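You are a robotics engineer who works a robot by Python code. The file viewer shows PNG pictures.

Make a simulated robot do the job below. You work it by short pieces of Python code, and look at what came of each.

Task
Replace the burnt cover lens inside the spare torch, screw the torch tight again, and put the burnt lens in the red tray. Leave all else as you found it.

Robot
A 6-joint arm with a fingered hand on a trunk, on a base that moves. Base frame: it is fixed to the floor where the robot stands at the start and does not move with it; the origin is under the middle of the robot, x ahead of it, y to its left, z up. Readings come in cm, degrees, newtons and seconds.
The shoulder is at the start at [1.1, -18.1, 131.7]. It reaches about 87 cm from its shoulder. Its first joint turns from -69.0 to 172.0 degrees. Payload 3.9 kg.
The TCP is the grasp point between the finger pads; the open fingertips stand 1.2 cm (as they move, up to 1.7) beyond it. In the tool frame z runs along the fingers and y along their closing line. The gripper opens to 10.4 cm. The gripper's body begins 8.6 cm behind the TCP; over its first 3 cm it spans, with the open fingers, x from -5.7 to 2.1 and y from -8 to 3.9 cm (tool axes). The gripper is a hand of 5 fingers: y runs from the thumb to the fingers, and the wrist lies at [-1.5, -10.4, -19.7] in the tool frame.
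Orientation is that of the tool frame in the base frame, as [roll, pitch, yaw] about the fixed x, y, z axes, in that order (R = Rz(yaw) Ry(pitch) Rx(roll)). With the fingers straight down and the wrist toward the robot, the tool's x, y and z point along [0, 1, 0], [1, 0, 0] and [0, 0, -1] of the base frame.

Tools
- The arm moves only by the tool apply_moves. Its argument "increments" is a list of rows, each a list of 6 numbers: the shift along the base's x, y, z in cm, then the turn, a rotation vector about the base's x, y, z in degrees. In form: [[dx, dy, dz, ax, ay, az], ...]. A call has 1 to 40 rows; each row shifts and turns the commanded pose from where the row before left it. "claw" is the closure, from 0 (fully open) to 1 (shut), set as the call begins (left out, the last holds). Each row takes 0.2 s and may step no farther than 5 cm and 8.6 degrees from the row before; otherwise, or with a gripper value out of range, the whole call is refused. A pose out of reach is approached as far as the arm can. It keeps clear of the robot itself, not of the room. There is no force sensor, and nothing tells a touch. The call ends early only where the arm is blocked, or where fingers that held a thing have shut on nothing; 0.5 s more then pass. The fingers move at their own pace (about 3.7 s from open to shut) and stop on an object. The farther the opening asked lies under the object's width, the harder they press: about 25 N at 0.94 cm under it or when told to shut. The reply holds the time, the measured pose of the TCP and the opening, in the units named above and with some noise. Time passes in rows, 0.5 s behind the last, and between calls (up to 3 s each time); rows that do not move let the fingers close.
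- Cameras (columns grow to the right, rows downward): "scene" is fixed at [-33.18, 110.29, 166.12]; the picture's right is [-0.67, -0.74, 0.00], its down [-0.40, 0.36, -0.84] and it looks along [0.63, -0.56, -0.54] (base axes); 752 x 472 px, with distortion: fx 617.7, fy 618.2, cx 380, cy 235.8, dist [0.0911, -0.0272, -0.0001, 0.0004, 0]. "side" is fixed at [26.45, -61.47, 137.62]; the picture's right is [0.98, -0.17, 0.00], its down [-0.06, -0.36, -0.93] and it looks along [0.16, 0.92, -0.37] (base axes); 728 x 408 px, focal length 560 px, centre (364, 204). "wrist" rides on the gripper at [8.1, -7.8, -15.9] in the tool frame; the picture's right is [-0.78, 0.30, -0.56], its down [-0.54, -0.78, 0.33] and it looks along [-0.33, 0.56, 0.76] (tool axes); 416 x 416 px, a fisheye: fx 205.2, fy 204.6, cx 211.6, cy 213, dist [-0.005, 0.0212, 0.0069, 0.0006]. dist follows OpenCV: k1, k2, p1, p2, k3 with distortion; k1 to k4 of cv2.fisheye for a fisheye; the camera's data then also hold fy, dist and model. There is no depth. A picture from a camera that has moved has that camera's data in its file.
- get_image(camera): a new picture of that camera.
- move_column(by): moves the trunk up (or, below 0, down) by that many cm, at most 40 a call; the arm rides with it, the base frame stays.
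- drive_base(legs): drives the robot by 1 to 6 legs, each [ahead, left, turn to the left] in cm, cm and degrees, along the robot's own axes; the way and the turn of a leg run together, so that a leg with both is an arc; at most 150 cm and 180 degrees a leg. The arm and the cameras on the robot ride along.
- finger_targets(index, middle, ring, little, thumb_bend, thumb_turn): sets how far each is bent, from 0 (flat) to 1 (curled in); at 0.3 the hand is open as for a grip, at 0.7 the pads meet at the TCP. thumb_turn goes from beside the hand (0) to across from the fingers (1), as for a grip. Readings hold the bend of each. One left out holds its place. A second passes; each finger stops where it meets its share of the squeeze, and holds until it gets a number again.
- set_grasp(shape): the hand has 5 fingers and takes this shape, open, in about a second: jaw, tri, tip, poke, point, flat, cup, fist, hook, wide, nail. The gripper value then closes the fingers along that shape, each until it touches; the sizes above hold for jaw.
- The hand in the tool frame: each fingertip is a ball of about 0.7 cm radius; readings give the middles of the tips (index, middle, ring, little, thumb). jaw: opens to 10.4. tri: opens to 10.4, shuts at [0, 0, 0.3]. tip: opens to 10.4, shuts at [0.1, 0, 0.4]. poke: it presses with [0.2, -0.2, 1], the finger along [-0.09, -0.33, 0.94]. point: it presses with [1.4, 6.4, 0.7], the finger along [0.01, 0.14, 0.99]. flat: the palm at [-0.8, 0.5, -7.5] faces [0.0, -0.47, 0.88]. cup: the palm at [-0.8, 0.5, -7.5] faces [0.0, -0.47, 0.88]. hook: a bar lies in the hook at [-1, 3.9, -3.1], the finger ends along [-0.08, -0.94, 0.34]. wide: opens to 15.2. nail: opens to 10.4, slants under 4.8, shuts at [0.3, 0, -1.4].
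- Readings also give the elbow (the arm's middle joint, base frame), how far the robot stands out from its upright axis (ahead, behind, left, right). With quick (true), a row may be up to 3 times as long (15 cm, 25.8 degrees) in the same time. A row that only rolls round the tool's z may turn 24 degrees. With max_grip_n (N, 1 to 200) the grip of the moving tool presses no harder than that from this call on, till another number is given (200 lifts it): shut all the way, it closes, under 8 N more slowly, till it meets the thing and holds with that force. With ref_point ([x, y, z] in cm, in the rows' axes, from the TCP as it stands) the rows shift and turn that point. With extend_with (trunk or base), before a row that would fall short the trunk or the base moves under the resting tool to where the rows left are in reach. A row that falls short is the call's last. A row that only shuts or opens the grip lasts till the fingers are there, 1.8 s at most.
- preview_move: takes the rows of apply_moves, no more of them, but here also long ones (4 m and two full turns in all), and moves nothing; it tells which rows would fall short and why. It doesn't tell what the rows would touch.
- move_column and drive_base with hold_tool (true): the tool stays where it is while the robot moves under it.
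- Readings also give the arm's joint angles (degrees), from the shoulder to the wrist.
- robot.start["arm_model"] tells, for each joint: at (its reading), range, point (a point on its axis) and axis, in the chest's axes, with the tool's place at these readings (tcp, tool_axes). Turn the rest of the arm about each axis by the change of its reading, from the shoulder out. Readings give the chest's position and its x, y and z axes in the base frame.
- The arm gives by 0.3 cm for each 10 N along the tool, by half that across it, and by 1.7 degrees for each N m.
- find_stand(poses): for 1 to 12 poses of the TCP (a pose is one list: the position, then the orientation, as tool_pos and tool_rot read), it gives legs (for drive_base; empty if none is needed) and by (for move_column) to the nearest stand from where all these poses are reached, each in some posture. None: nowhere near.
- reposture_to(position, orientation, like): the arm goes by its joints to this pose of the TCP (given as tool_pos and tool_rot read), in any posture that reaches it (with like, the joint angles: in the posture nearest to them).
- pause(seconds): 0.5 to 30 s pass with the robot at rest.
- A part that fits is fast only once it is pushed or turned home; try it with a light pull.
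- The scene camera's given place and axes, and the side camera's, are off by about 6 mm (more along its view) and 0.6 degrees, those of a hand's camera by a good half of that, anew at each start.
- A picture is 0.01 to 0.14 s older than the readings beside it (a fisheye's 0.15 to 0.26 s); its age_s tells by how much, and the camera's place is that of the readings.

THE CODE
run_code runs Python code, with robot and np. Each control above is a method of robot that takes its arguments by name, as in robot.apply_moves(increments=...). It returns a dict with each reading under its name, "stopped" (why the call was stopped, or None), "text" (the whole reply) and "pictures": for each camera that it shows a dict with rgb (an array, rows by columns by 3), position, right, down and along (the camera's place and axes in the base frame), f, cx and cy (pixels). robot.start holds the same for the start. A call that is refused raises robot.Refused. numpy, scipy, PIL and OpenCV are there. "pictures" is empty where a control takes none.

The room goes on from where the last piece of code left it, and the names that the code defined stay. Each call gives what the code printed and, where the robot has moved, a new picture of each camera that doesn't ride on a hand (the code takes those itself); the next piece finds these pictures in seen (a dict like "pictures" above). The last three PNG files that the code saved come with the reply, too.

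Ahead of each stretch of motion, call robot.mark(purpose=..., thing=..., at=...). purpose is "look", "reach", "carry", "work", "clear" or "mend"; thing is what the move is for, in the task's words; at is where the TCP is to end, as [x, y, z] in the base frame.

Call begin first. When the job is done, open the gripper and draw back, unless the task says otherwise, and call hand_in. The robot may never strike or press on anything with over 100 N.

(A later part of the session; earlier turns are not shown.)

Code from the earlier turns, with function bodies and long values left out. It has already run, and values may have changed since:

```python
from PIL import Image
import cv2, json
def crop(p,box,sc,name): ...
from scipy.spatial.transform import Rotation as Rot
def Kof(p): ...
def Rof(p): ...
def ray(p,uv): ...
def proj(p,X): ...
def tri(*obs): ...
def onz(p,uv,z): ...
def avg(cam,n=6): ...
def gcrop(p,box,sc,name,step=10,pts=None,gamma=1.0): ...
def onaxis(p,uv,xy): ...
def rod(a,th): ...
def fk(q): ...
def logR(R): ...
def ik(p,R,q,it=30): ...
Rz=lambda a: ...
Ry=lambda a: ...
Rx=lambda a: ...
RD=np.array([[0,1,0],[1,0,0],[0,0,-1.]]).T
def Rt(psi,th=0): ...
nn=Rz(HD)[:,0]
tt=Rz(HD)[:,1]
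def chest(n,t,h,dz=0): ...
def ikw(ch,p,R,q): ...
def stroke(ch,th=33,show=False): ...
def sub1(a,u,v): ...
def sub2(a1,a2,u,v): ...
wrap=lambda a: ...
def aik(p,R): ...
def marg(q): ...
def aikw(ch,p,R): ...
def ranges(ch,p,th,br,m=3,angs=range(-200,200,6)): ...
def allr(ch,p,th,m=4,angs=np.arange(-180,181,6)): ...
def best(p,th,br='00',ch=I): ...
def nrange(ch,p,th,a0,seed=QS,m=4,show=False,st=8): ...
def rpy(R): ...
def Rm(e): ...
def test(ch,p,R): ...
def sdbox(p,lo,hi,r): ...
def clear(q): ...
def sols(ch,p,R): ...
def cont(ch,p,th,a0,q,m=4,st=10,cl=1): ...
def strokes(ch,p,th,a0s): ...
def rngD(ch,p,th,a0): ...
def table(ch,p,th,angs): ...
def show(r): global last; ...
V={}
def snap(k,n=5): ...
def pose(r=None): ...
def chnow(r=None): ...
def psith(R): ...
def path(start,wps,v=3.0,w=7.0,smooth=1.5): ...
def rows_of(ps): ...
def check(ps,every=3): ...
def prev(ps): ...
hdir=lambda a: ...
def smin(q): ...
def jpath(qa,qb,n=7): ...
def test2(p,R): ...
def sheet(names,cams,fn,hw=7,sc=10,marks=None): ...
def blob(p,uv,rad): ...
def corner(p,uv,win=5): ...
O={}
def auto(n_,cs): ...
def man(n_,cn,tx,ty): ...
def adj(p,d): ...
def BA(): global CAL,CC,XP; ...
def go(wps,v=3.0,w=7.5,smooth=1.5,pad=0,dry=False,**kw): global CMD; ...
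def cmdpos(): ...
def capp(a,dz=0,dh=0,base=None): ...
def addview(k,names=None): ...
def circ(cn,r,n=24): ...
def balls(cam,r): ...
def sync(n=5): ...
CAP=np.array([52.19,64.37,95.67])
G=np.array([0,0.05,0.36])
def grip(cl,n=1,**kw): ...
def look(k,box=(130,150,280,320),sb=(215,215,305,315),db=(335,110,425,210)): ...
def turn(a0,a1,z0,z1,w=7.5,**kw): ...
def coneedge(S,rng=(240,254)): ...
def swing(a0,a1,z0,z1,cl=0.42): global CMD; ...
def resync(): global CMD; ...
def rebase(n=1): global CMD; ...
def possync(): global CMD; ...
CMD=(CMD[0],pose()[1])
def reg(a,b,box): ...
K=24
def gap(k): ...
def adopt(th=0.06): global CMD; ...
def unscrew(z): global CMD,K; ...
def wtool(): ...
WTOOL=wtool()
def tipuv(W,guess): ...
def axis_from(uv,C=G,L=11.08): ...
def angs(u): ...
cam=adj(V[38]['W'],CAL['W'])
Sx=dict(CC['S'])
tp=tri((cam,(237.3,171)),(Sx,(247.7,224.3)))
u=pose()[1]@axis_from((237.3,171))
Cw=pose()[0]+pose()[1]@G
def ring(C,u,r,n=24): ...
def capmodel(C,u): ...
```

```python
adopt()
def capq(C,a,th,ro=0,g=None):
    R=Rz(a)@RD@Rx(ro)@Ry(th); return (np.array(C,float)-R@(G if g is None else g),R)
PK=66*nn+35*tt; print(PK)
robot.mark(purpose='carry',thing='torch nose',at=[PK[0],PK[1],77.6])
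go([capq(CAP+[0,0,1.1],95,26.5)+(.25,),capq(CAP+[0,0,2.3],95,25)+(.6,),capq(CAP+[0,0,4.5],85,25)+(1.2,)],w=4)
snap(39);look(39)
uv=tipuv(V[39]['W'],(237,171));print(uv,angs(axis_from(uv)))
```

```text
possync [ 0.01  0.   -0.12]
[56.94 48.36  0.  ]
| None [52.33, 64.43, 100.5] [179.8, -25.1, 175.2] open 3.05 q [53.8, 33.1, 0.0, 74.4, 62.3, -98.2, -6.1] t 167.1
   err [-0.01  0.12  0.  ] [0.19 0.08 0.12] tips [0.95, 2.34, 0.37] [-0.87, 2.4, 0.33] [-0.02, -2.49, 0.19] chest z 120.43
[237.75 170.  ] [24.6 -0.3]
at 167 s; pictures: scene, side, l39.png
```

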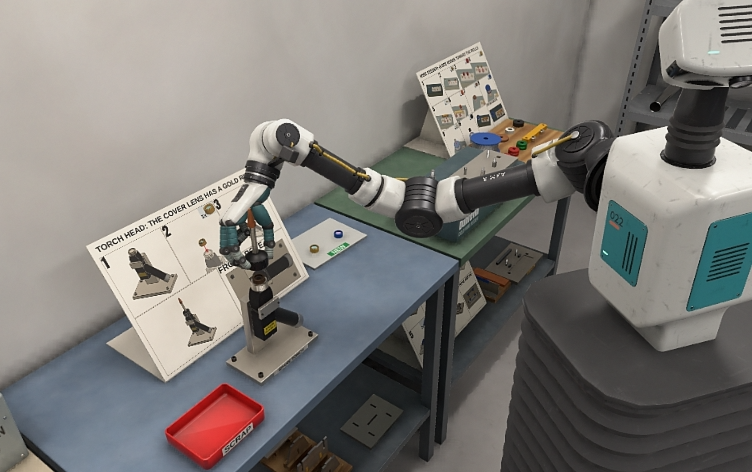

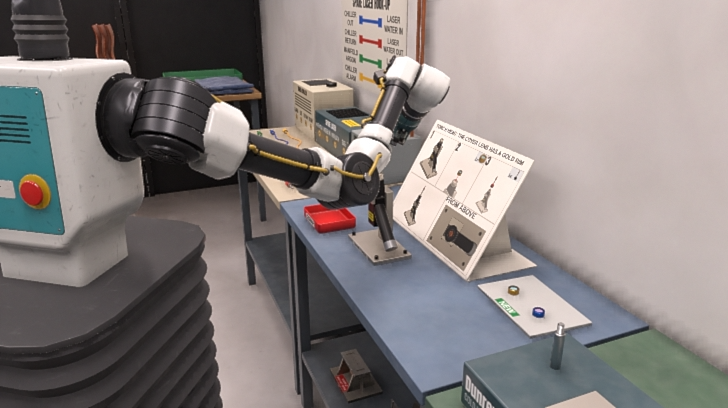

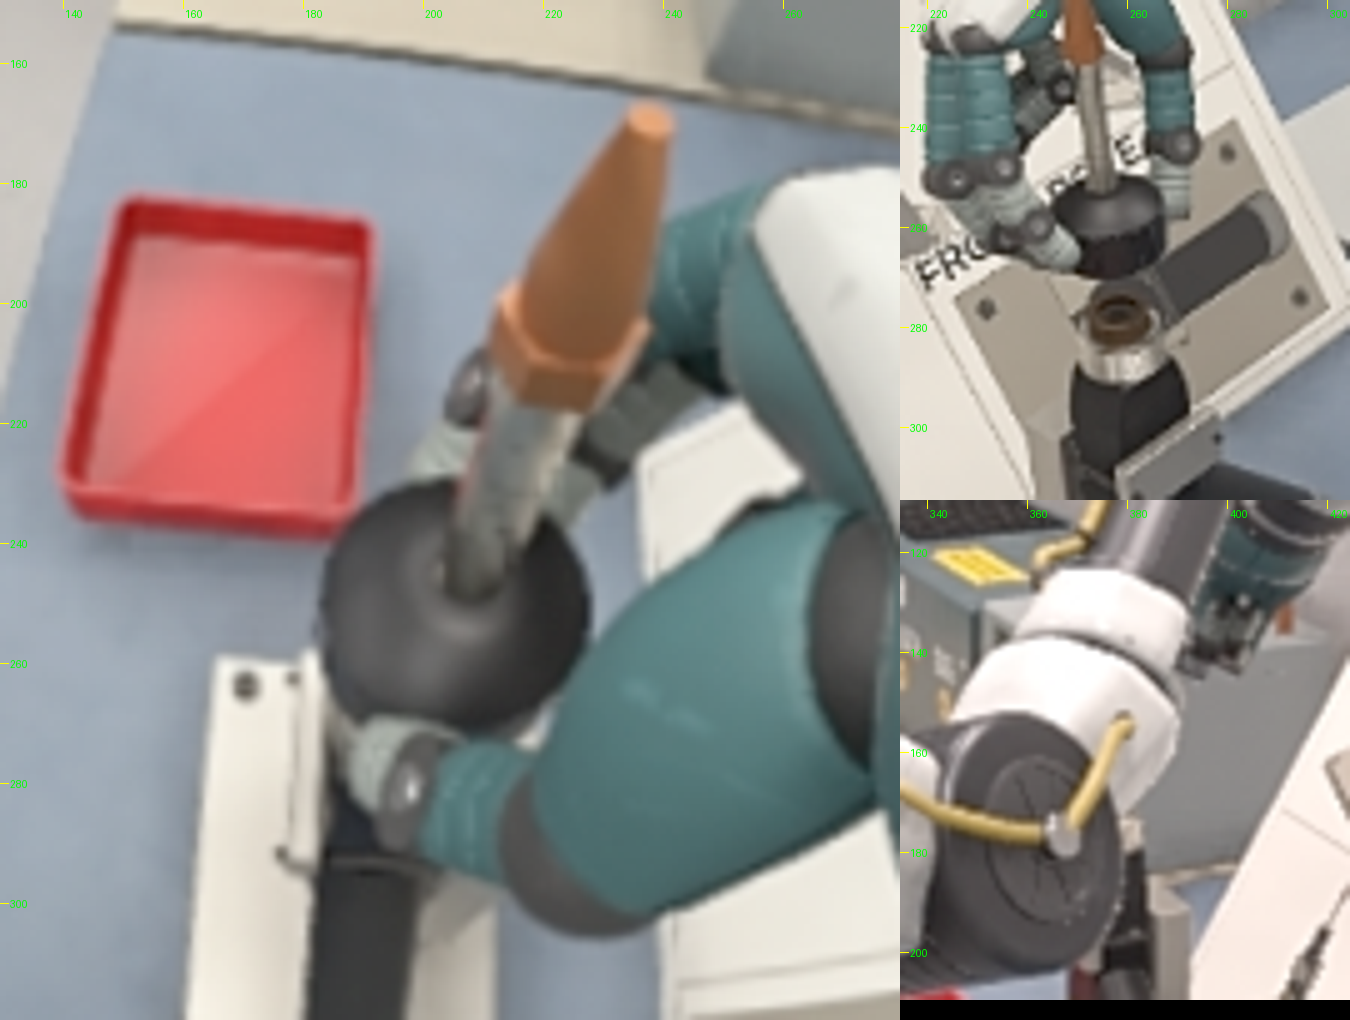

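```python
c=chnow()
for pn,pt in[(60,31),(64,31),(67,31),(62,26)]:
    p=pn*nn+pt*tt+[0,0,77.6]; print(pn,pt,p)
    for a in(0,20,40,60):
        q,ok=ikw(c,p,Rt(a,25),[10,35,0,90,20,-40,50]); P=fk(q)[2]@c[1].T+c[0]; print('   ',a,ok,q.round(0),round(clear(q),1),smin(q),P[2].round(0))
for a in(-30,-15,0,15,30,45):
    q,ok=ikw(c,[75.87,34.85,77.8],Rt(a,0),[20,35,0,70,20,-50,50]); P=fk(q)[2]@c[1].T+c[0]; print('lens',a,ok,q.round(0),round(clear(q),1),smin(q),P[2].round(0))
for a in(-15,0,15,30,45,60,75):
    q,ok=ikw(c,CAP+[0,0,.5],Rt(a,0),[30,25,0,100,20,-90,50]); P=fk(q)[2]@c[1].T+c[0]; print('seat',a,ok,q.round(0),round(clear(q),1),smin(q),P[2].round(0))
print([onz(CC['S'],uv,79.2) for uv in[(165,432),(224,383),(264,407),(205,462)]])
for a in(15,30,45,60,75):
    q,ok=ikw(c,[42.5,80,78],Rt(a,0),[30,15,0,60,0,-60,50]); P=fk(q)[2]@c[1].T+c[0]; print('tray',a,ok,q.round(0),round(clear(q),1),smin(q),P[2].round(0))
```

```text
60 31 [51.94 43.16 77.6 ]
    0 True [-19.  39.   0. 114.  -2. -62. 101.] 9.0 -9.3 [30.  5. 96.]
    20 True [-28.  55.   0. 112.   9. -41.  95.] 15.0 -5.3 [ 36.   2. 102.]
    40 True [-32.  66.   0. 107.  29. -23.  74.] 19.0 -3.1 [ 39.   2. 108.]
    60 True [-25.  72.   0. 103.  83. -23.  16.] 20.8 -4.4 [ 42.   5. 110.]
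64 31 [55.85 44.02 77.6 ]
    0 True [-15.  42.   0. 107.   3. -59.  99.] 10.1 -9.7 [32.  6. 96.]
    20 True [-22.  55.   0. 105.  17. -40.  87.] 14.8 -6.2 [ 37.   4. 102.]
    40 True [-23.  63.   0. 102.  47. -27.  55.] 17.8 -4.9 [ 39.   4. 106.]
    60 True [-12.  65.   0.  93.  88. -36.   3.] 18.4 -6.3 [ 41.   7. 106.]
67 31 [58.78 44.66 77.6 ]
    0 True [-11.  43.   0. 102.   6. -57.  96.] 10.4 -10.2 [34.  8. 96.]
    20 True [-16.  54.   0. 100.  24. -39.  79.] 14.4 -7.1 [ 37.   5. 101.]
    40 True [-15.  61.   0.  96.  56. -31.  42.] 16.9 -6.3 [ 40.   6. 104.]
    60 True [ -3.  61.   0.  84.  89. -44.  -4.] 16.9 -7.7 [ 41.   9. 104.]
62 26 [54.97 38.71 77.6 ]
    0 True [-34.  59.   0. 112.  -1. -51. 123.] 16.9 -4.2 [ 37.   1. 105.]
    20 False [-53.  83.   0. 100. -26. -22. 159.] 22.7 0.6 [ 43.   5. 116.]
    40 False [-43.  76.   0.  91. -18.   2. 130.] 22.2 -0.0 [ 42.   3. 113.]
    60 True [-35.  89.   0.  93. 142. -16. -31.] 22.9 -1.3 [ 45.   8. 118.]
lens -30 True [ 29.  41.   0.  51.  -0. -75.  79.] 11.1 -7.0 [39. 23. 99.]
lens -15 True [ 21.  44.   0.  60.   8. -69.  69.] 11.8 -7.9 [39. 19. 99.]
lens 0 True [ 14.  49.   0.  65.  17. -61.  57.] 13.0 -8.0 [40. 16. 99.]
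lens 15 True [  9.  53.   0.  68.  29. -53.  43.] 14.4 -7.6 [ 40.  13. 101.]
lens 30 True [  7.  57.   0.  67.  43. -46.  24.] 15.6 -6.9 [ 41.  12. 102.]
lens 45 True [ 10.  59.   0.  63.  61. -45.  -3.] 16.5 -6.1 [ 42.  13. 104.]
seat -15 True [  53.    3.    0.   68.  -36. -106.   65.] 7.3 -12.9 [ 26.  44. 101.]
seat 0 True [  49.    4.    0.   77.  -31. -102.   52.] 6.0 -13.8 [26. 42. 99.]
seat 15 True [ 46.   6.   0.  84. -22. -99.  39.] 5.2 -14.1 [27. 40. 98.]
seat 30 True [ 44.  10.   0.  89. -11. -97.  27.] 5.0 -13.8 [28. 39. 97.]
seat 45 True [ 42.  14.   0.  93.   2. -96.  17.] 5.4 -13.3 [30. 37. 97.]
seat 60 True [ 41.  19.   0.  94.  15. -95.   6.] 6.5 -12.6 [33. 35. 97.]
seat 75 True [ 42.  24.   0.  93.  29. -94.  -5.] 7.9 -12.0 [35. 34. 98.]
[array([45.25, 89.37, 79.2 ]), array([48.4 , 76.24, 79.2 ]), array([38.39, 73.88, 79.2 ]), array([35.13, 87.29, 79.2 ])]
tray 15 True [ 63.  -9.   0.  11. -43. -58.  78.] 7.5 -1.8 [ 21.  49. 107.]
tray 30 True [ 54.  -8.   0.  32. -34. -57.  54.] 6.1 -5.7 [ 21.  46. 102.]
tray 45 True [ 50.  -6.   0.  41. -23. -55.  32.] 5.7 -7.0 [ 21.  45. 100.]
tray 60 True [ 49.  -4.   0.  45. -10. -55.  11.] 5.4 -7.6 [22. 44. 99.]
tray 75 True [ 51.  -1.   0.  46.   5. -56.  -9.] 6.0 -7.4 [ 24.  44. 100.]
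at 167 s; pictures: none, as the robot has not moved
```

```python
def check(ps,every=3):
    c=chnow(); q=np.array(last['joint angles'],float); mn=99
    for i,(p,R) in enumerate(ps):
        q,ok=ikw(c,p,R,q); mn=min(mn,-smin(q))
        if every and(i%every==0 or not ok or i==len(ps)-1): print(i,ok,p.round(1),round(psith(R)[0]),q.round(0),round(clear(q),1),smin(q),(c[1]@fk(q)[2][2]+c[0]).round(0))
    return mn
PK=65*nn+32.5*tt; print(PK)
WP=[capq([52.8,59.5,99],55,24.8),capq([54.5,53.5,92],28,24.8),capq(PK+[-.3,1,85],12,24.8),capq(PK+[0,0,79.5],10,24.8)+(2,)]
ps=go(WP,dry=True,smooth=2)
```

```text
[56.5 45.7  0. ]
16 every row is in reach
0 True [ 52.3  64.3 100.5] 85 [ 54.  33.   0.  74.  62. -98.  -6.] 13.7 -9.2 [ 40.  33. 105.]
2 True [ 52.5  63.1 100.2] 78 [ 47.  37.   0.  83.  63. -94.   3.] 13.0 -10.1 [ 40.  30. 103.]
4 True [52.7 60.7 99.6] 63 [ 36.  43.   0.  97.  60. -85.  22.] 12.9 -10.1 [ 41.  24. 101.]
6 True [53.3 57.9 97.6] 48 [ 22.  50.   0. 108.  53. -76.  41.] 14.0 -8.3 [ 41.  18. 101.]
8 True [54.2 54.6 93.8] 34 [  7.  56.   0. 114.  42. -67.  63.] 15.4 -6.3 [ 41.  12. 102.]
10 True [55.1 50.8 89.8] 22 [ -7.  61.   0. 116.  30. -59.  83.] 17.0 -4.4 [ 41.   8. 104.]
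12 True [56.  47.2 85.6] 14 [-18.  63.   0. 115.  20. -54.  99.] 17.8 -3.5 [ 40.   5. 105.]
14 True [56.4 45.9 81.7] 11 [-16.  54.   0. 111.  15. -54.  95.] 14.5 -6.3 [ 37.   5. 101.]
16 True [56.5 45.5 79.8] 10 [-15.  50.   0. 108.  12. -53.  92.] 12.9 -7.7 [36.  6. 99.]
at 167 s; pictures: scene, side
```

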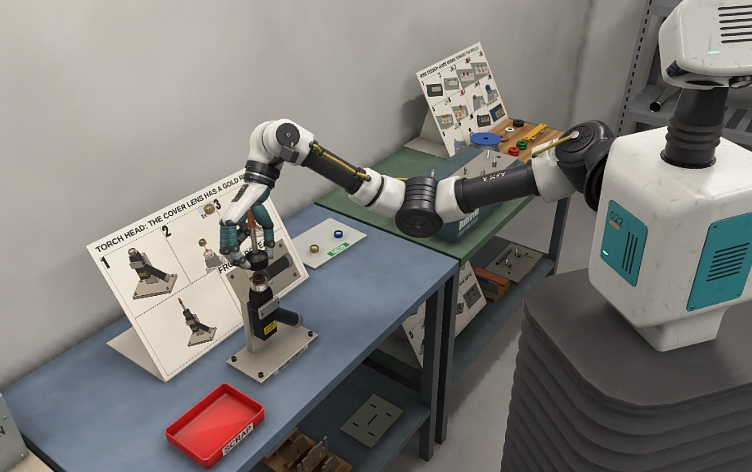

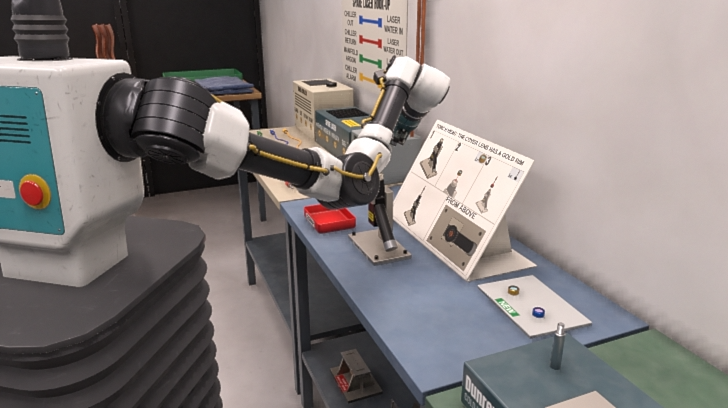

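```python
PK=np.array([57.,46,0]); PA=-5
WP=[capq([52.8,60,99.3],45,24.8),capq([54.7,53.8,92],10,24.8),capq(PK+[-.3,1,85],PA,24.8),capq(PK+[0,0,79.3],PA,24.8)+(2,)]
print(check(path(CMD,WP,smooth=2),0))
robot.mark(purpose='carry',thing='torch nose',at=[PK[0],PK[1],77.7])
go(WP,smooth=2)
snap(40)
def around(cam,X,hw=45,hh=50): u,v=proj(cam,X)[0].round().astype(int); return (u-hw,v-hh,u+hw,v+hh)
def look2(k,X): look(k,sb=around(CC['S'],X),db=around(CC['D'],X))
look2(40,PK+[0,0,83])
uv=tipuv(V[40]['W'],(237,171));print(uv,angs(axis_from(uv)))
im=Image.new('RGB',(1200,600)); im.paste(gcrop(V[40]['D'],(361,160,391,190),20,None,step=5,gamma=.7),(0,0)); im.paste(gcrop(V[40]['S'],(244,267,274,297),20,None,step=5,gamma=.7),(600,0)); im.save('c.png')
gcrop(V[40]['W'],(0,0,416,416),3,'a.png',step=50)
```

```text
7.9
| None [56.91, 45.74, 79.62] [180.0, -24.9, 85.1] open 3.05 q [-7.9, 38.8, 0.0, 107.4, 1.2, -67.3, 97.4] t 172.1
   err [-0.03 -0.11 -0.01] [ 0.1  -0.01  0.1 ] tips [0.95, 2.34, 0.37] [-0.87, 2.4, 0.33] [-0.02, -2.49, 0.19] chest z 120.52
[237.79 169.43] [24.6 -0.1]
at 172 s; pictures: scene, side, l40.png, c.png, a.png
```

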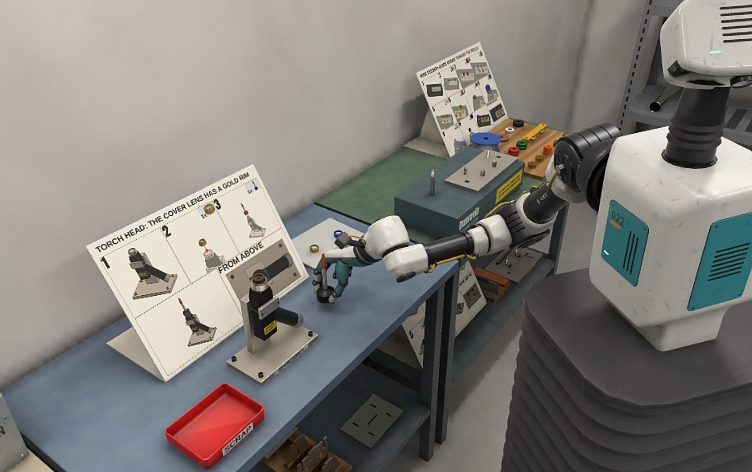

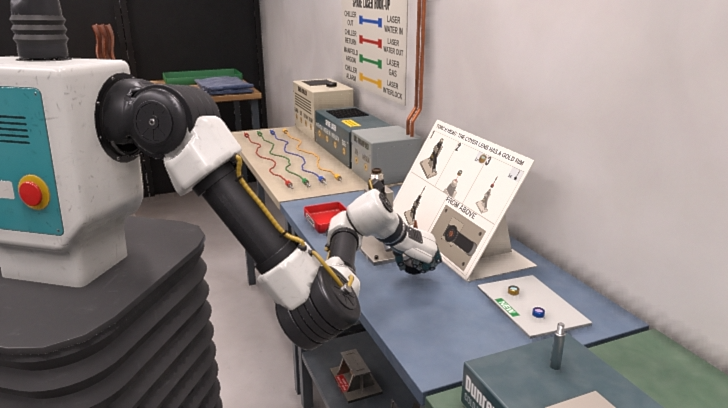

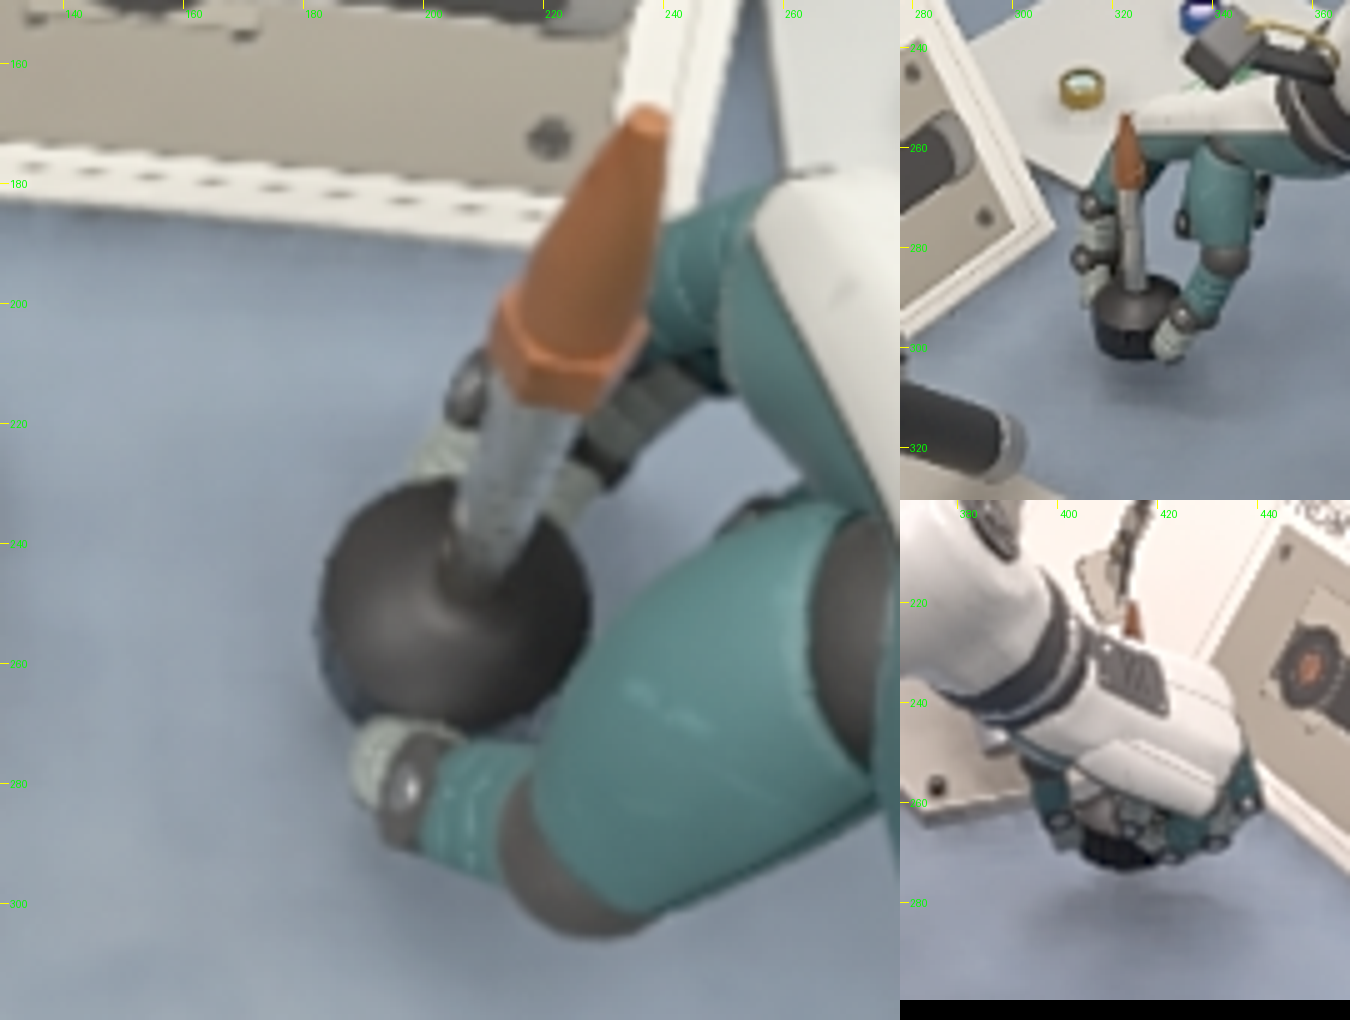

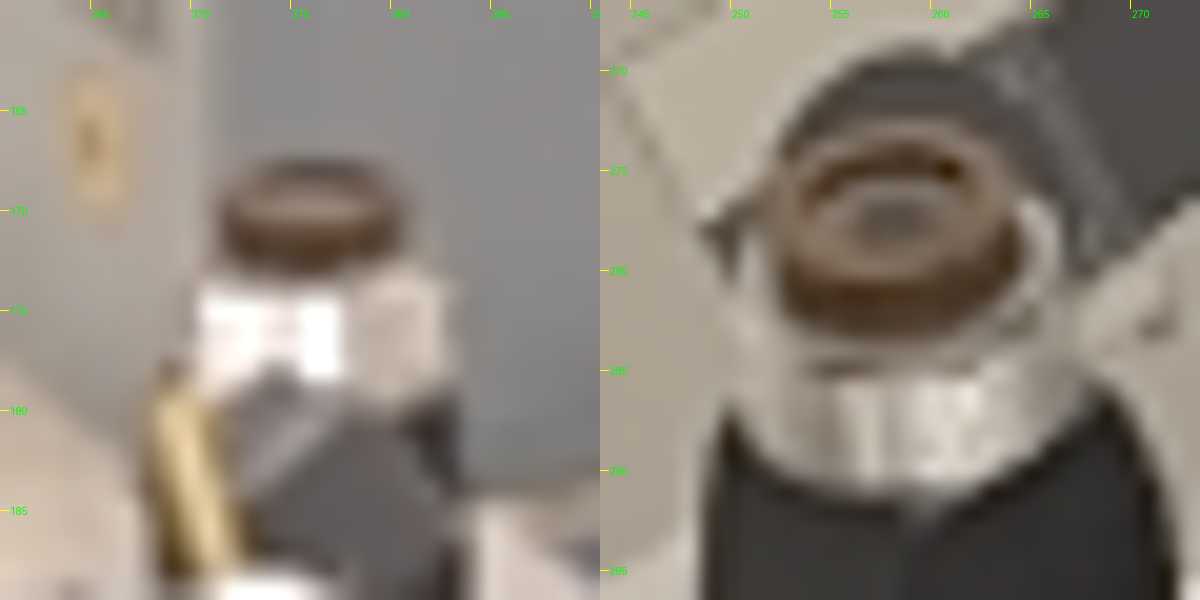

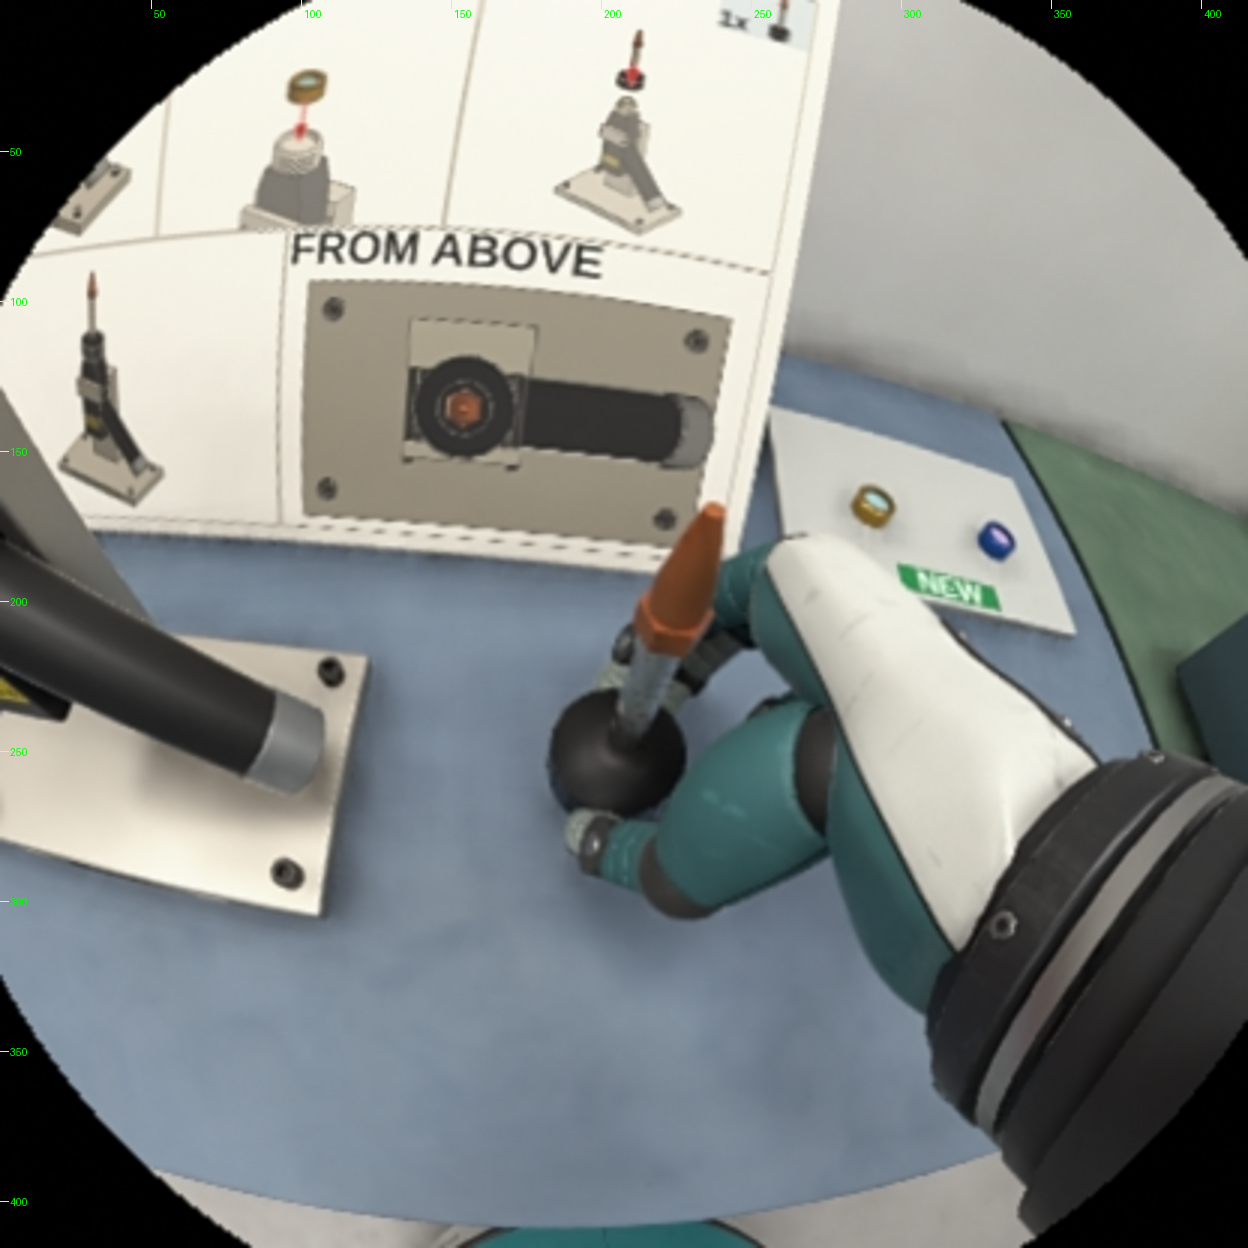

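```python
addview(40,['b2','b3','c2','c3']); O['gold','W40']=np.array([873.5/3-.5,506/3-.5]); O['blue','W40']=np.array([996.5/3-.5,541/3-.5]); BA()
p,R=pose(); u=R@axis_from(uv); Cw=p+R@G; print(u,Cw)
im=Image.new('RGB',(1200,840)); 
for j,cn in enumerate('SD'): im.paste(gcrop(V[40][cn],around(CC[cn],Cw+[0,0,4],25,35),12,None,gamma=.7,pts=proj(CC[cn],capmodel(Cw,np.array([0,0,1.])))),(600*j,0))
im.save('a.png')
go([capq(PK+[0,0,77.9],PA,24.8)+(.8,),capq(PK+[0,0,77.25],PA,24.8)+(.25,)],smooth=1)
snap(41);look2(41,PK+[0,0,81]); uv=tipuv(V[41]['W'],(237,171));print(uv,angs(axis_from(uv)))
```

```text
40 b2 [ 95.28 288.83] [-2.02  0.89]
40 b3 [109.68 221.81] [-0.57  0.11]
40 c2 [358.34 210.72] [-0.04  0.41]
40 c3 [337.3  158.98] [0. 0.]
{'W': array([ 0.21, -0.02,  0.2 ,  0.08,  0.43,  0.48]), 'S': array([-0.03, -0.49, -0.35, -0.36,  0.04, -0.06]), 'D': array([ 0.09, -0.05, -0.12,  0.02,  0.17,  0.34])} [0.05 0.15 0.2  0.08 0.09 0.07]
[[ 0.   -0.01 -0.01  0.05 -0.02  0.02]
 [-0.02 -0.01 -0.02  0.01 -0.1   0.  ]
 [ 0.    0.03  0.02 -0.03  0.01  0.01]
 [-0.13 -0.03 -0.02 -0.   -0.05  0.04]
 [ 0.02  0.02 -0.   -0.05  0.08 -0.02]
 [ 0.01 -0.02  0.02  0.06  0.03 -0.03]
 [-0.02 -0.    0.01  0.09 -0.01 -0.03]
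 [ 0.05  0.04  0.02 -0.05  0.02  0.02]
 [ 0.01 -0.01 -0.01 -0.04  0.04  0.  ]]
rms 0.5999552389338062
b1 [47.21 69.21 77.61] [0.06 0.06 0.3 ]
b2 [50.25 54.99 77.53] [0.06 0.06 0.29]
b3 [57.73 56.6  77.48] [0.06 0.07 0.3 ]
b4 [54.64 70.79 77.5 ] [0.09 0.07 0.32]
blue [77.06 25.94 77.3 ] [0.09 0.11 0.29]
c1 [69.56 39.44 76.65] [0.1  0.11 0.3 ]
c2 [72.39 19.77 76.6 ] [0.11 0.13 0.29]
c3 [86.17 21.69 76.65] [0.13 0.13 0.31]
gold [75.82 34.86 77.27] [0.09 0.09 0.29]
s1 [ 73.84  86.39 102.34] [0.12 0.12 0.29]
s2 [ 82.81  45.44 102.36] [0.12 0.08 0.27]
s3 [59.1  83.22 76.53] [0.1  0.11 0.33]
s4 [67.88 42.29 76.63] [0.21 0.18 0.4 ]
tip [ 52.19  64.37 106.73] [0.04 0.05 0.25]
[-0. -0.  1.] [56.97 45.89 79.29]
| None [57.04, 45.9, 77.59] [179.9, -24.9, 85.1] open 2.98 q [-6.7, 35.6, 0.0, 103.7, -1.1, -64.5, 95.6] t 173.4
   err [0.1  0.05 0.01] [ 0.09 -0.1   0.06] tips [1.0, 2.27, 0.46] [-0.91, 2.24, 0.37] [0.09, -2.67, 0.25] chest z 120.52
[237.99 171.  ] [24.5 -0.6]
at 173 s; pictures: scene, side, a.png, l41.png
```

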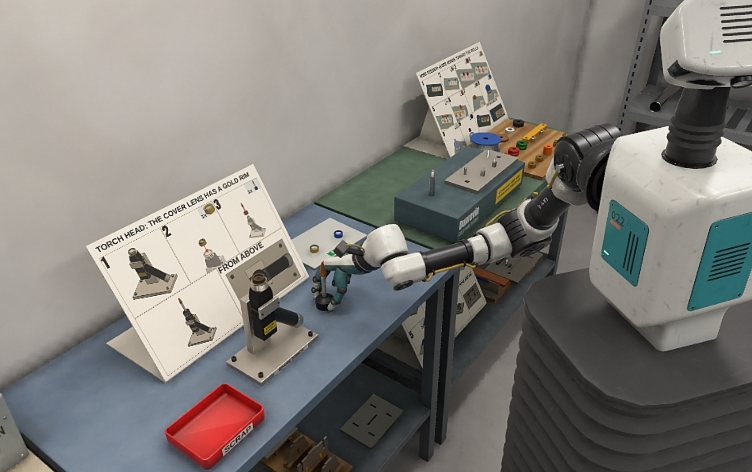

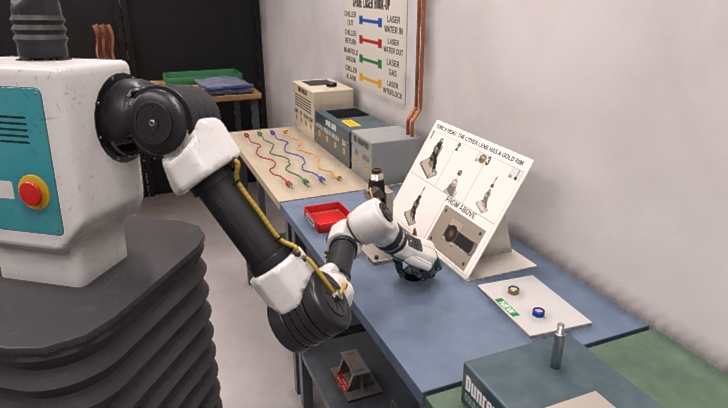

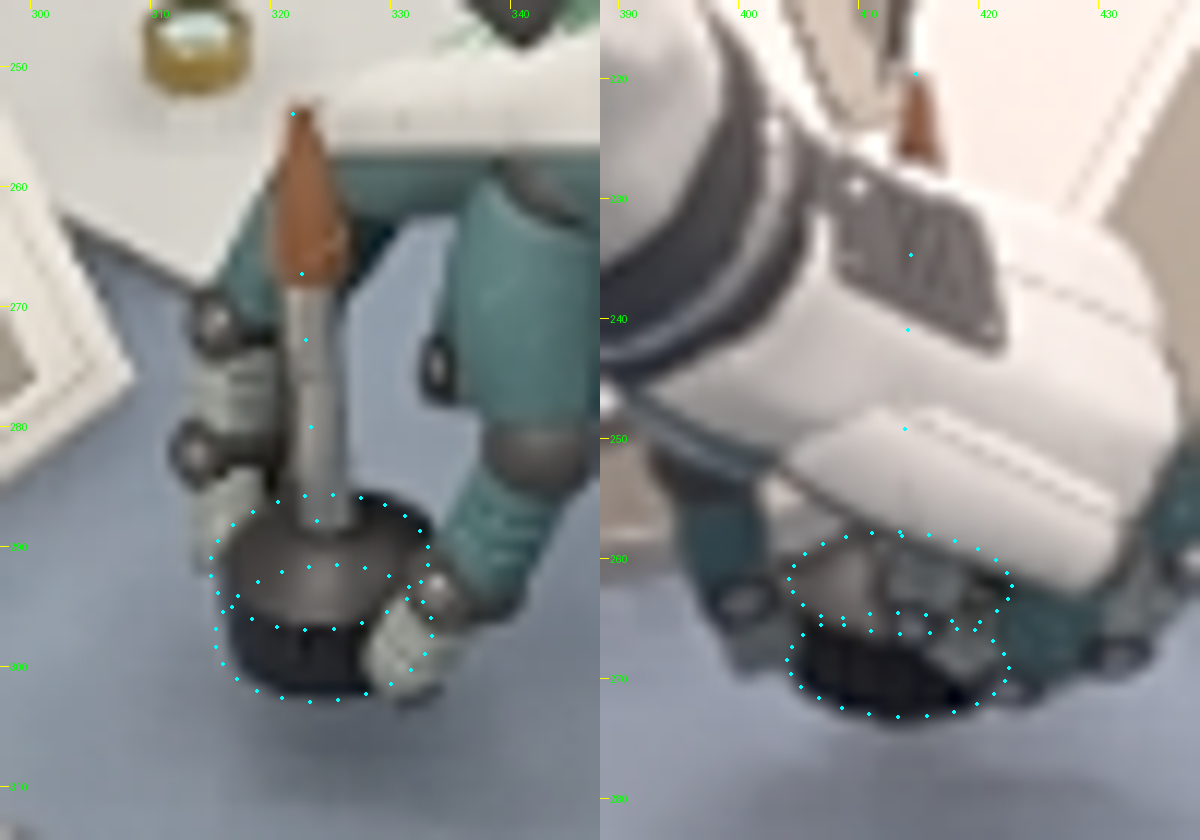

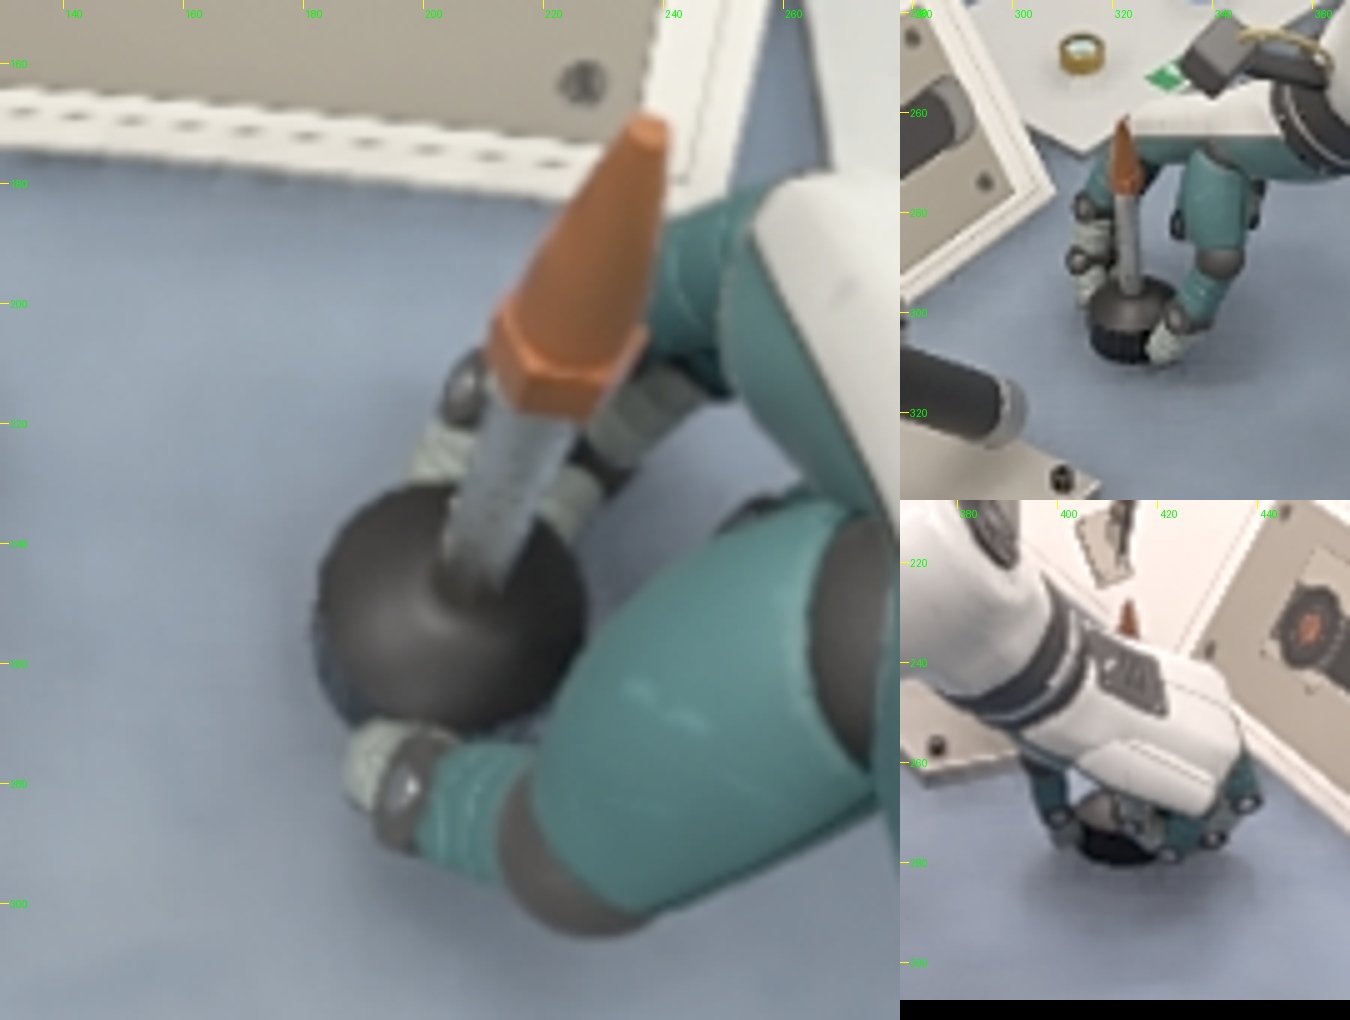

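```python
robot.mark(purpose='clear',thing='torch nose',at=CMD[0].tolist())
grip(0.58)
snap(42);look2(42,PK+[0,0,81])
```

```text
| None [57.04, 45.92, 77.56] [179.9, -24.9, 85.1] open 4.61 q [-6.6, 35.5, 0.0, 103.6, -1.1, -64.5, 95.5] t 174.7
   err [ 0.1   0.07 -0.02] [ 0.09 -0.1   0.06] tips [0.85, 2.9, 0.41] [-0.97, 3.19, 0.42] [0.01, -2.95, 0.32]
at 175 s; pictures: scene, side, l42.png
```

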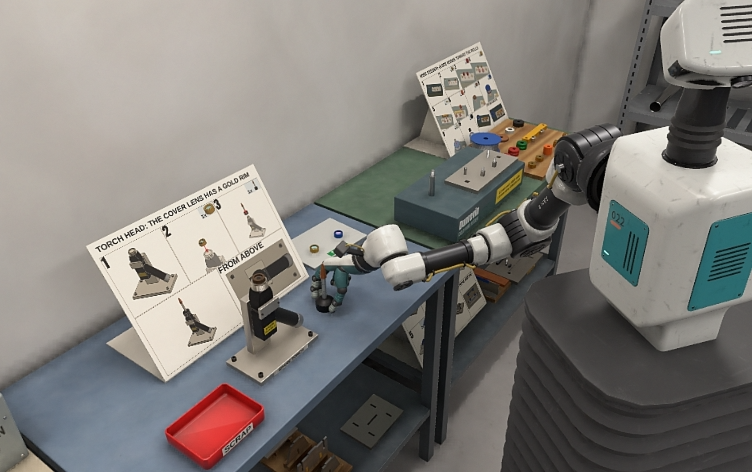

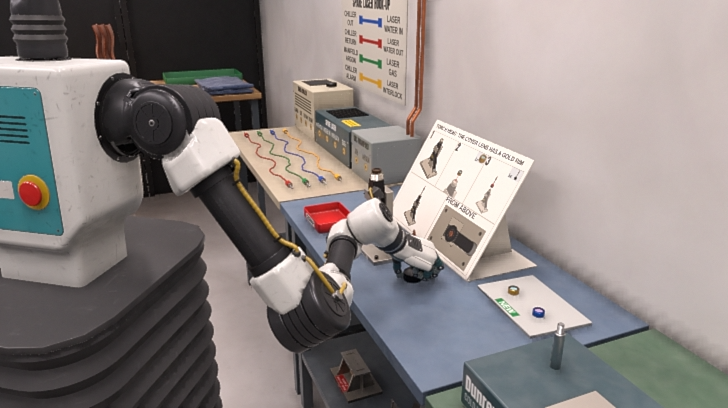

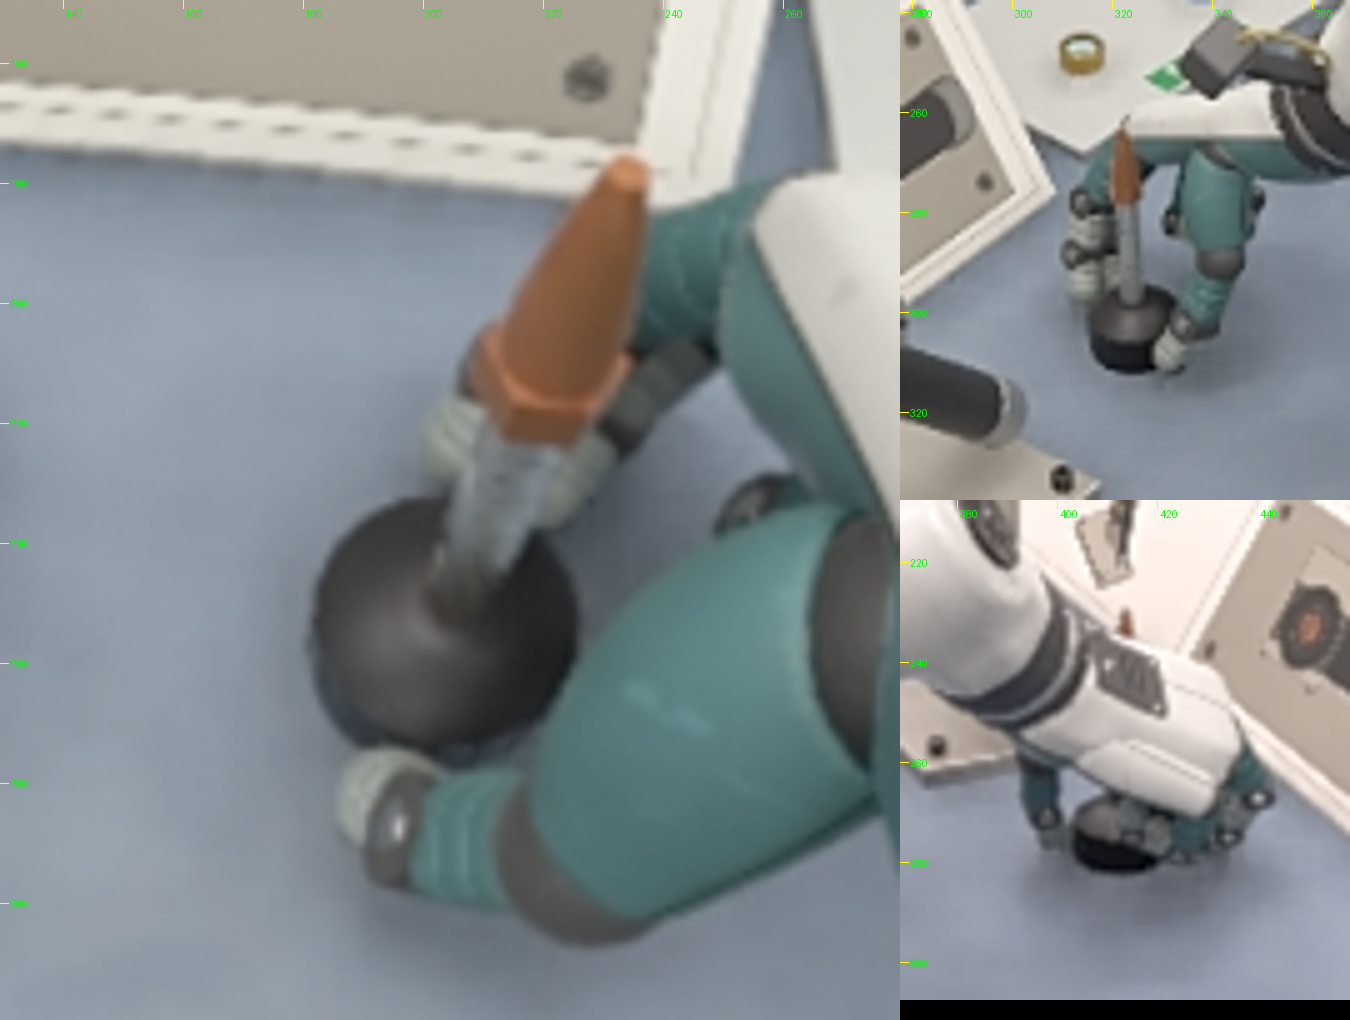

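```python
sb=around(CC['S'],PK+[0,0,81]); db=around(CC['D'],PK+[0,0,81])
uvw=tipuv(V[42]['W'],(234,178))
print(tri((adj(V[42]['W'],CAL['W']),uvw),(CC['S'],(sb[0]+(1123-900)/5-.5,sb[1]+129/5-.5)),(CC['D'],(db[0]+(1126-900)/5-.5,db[1]+(611-500)/5-.5))))
AXY=np.array([52.19,64.37])
for n_,a,b in[('lens top',(258.0,276.6),(376,169.1)),('neck top',(258.6,279.8),(376.3,171.8))]: print(n_,onaxis(CC['S'],a,AXY),onaxis(CC['D'],b,AXY))
adopt()
SA=20
def topp(xy,z,a,g=(0,0.1)):
    R=Rt(a,0); return (np.array([xy[0],xy[1],z])-R@np.array([g[0],g[1],0]),R)
WP=[capq(PK+[0,-.3,79],PA,24.8)+(1.2,),capq(PK+[0,-.8,85],PA-3,26),capq(PK+[0,-.3,91],PA-6,22),(np.array([56,50,97.]),Rt(PA-3,12)),(np.array([53.5,59.5,100.5]),Rt(10,3)),topp(AXY,98.8,SA)+(2,)]
ps=go(WP,dry=True)
```

```text
(array([56.83, 46.06, 87.95]), [0.07, 0.08, 0.02])
lens top [52.19 64.36 96.2 ] [52.16 64.38 96.24]
neck top [52.17 64.33 95.44] [52.23 64.36 95.56]
   possync [ 0.03  0.01 -0.03]
16 every row is in reach
0 True [56.9 45.9 77.6] -5 [ -7.  36.   0. 103.  -1. -64.  96.] 7.4 -12.1 [31. 10. 93.]
2 True [56.9 45.6 79.2] -5 [ -8.  38.   0. 106.   1. -66.  97.] 8.4 -11.1 [32.  9. 94.]
4 True [56.9 45.2 84.3] -7 [-10.  47.   0. 114.   6. -73. 105.] 11.8 -7.5 [35.  8. 98.]
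6 True [56.9 45.6 90.1] -10 [ -4.  51.   0. 120.  12. -87. 104.] 13.4 -5.3 [ 38.   9. 100.]
8 True [56.3 48.4 94.9] -9 [  17.   37.    0.  115.    4. -106.   81.] 8.5 -8.1 [36. 20. 95.]
10 True [55.2 52.9 98.1] -3 [  33.   24.    0.  106.   -8. -111.   60.] 5.6 -11.3 [33. 30. 95.]
12 True [ 53.9  58.2 100. ] 7 [  43.   15.    0.   97.  -16. -109.   45.] 5.7 -13.6 [31. 37. 97.]
14 True [52.7 62.2 99.6] 16 [  47.   10.    0.   90.  -18. -105.   37.] 6.0 -14.2 [29. 40. 99.]
16 True [52.1 64.3 98.8] 20 [  48.    7.    0.   86.  -19. -101.   34.] 6.1 -14.1 [28. 41. 99.]
at 175 s; pictures: scene, side
```

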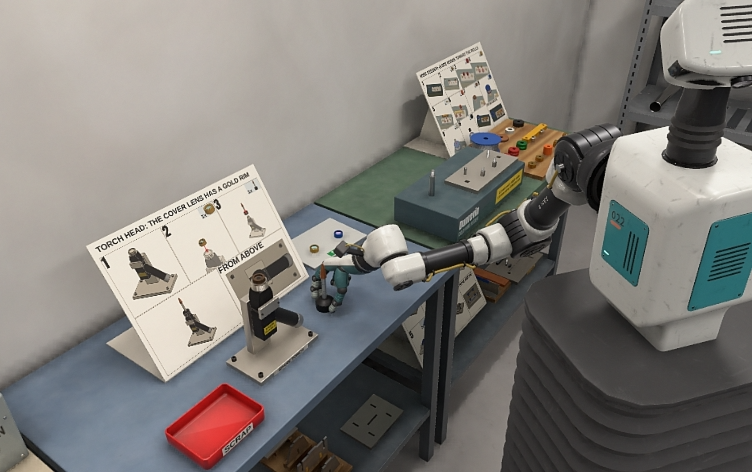

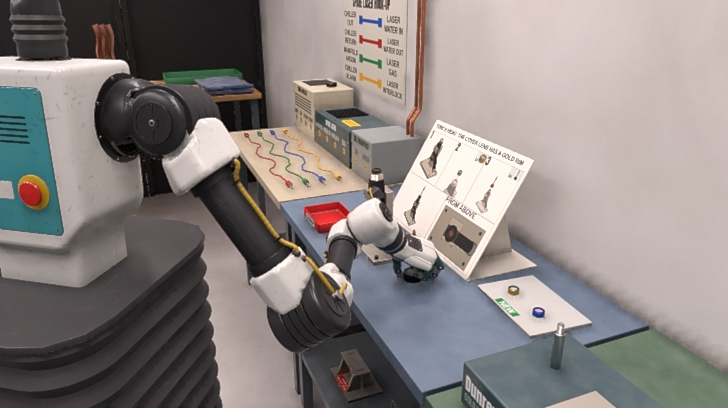

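```python
PARKED=np.array([56.83,46.06,87.95-11.08])
robot.mark(purpose='reach',thing='burnt lens',at=[52.1,64.3,96.4])
go(WP,claw=.55)
snap(43);look(43)
im=Image.new('RGB',(1400,700)); im.paste(gcrop(V[43]['D'],(351,140,401,190),14,None,step=5,gamma=.7,pts=balls(CC['D'],last)),(0,0)); im.paste(gcrop(V[43]['S'],(234,247,284,297),14,None,step=5,gamma=.7,pts=balls(CC['S'],last)),(700,0)); im.save('c.png')
cam=adj(V[43]['W'],CAL['W'])
gcrop(V[43]['W'],(160,210,250,310),10,'a.png',pts=np.r_[proj(cam,circ([*AXY,96.22],1.15)),proj(cam,circ([*AXY,95.5],1.6)),balls(cam,last)])
```

```text
| None [52.2, 64.24, 98.59] [-180.0, 0.1, 110.1] open 4.63 q [47.6, 7.3, 0.0, 86.7, -19.3, -101.8, 33.5] t 179.1
   err [ 0.1  -0.1  -0.21] [-0.09 -0.03  0.1 ] tips [0.89, 3.0, 0.38] [-0.91, 3.08, 0.38] [-0.02, -3.12, 0.27] chest z 120.57
at 179 s; pictures: scene, side, l43.png, c.png, a.png
```

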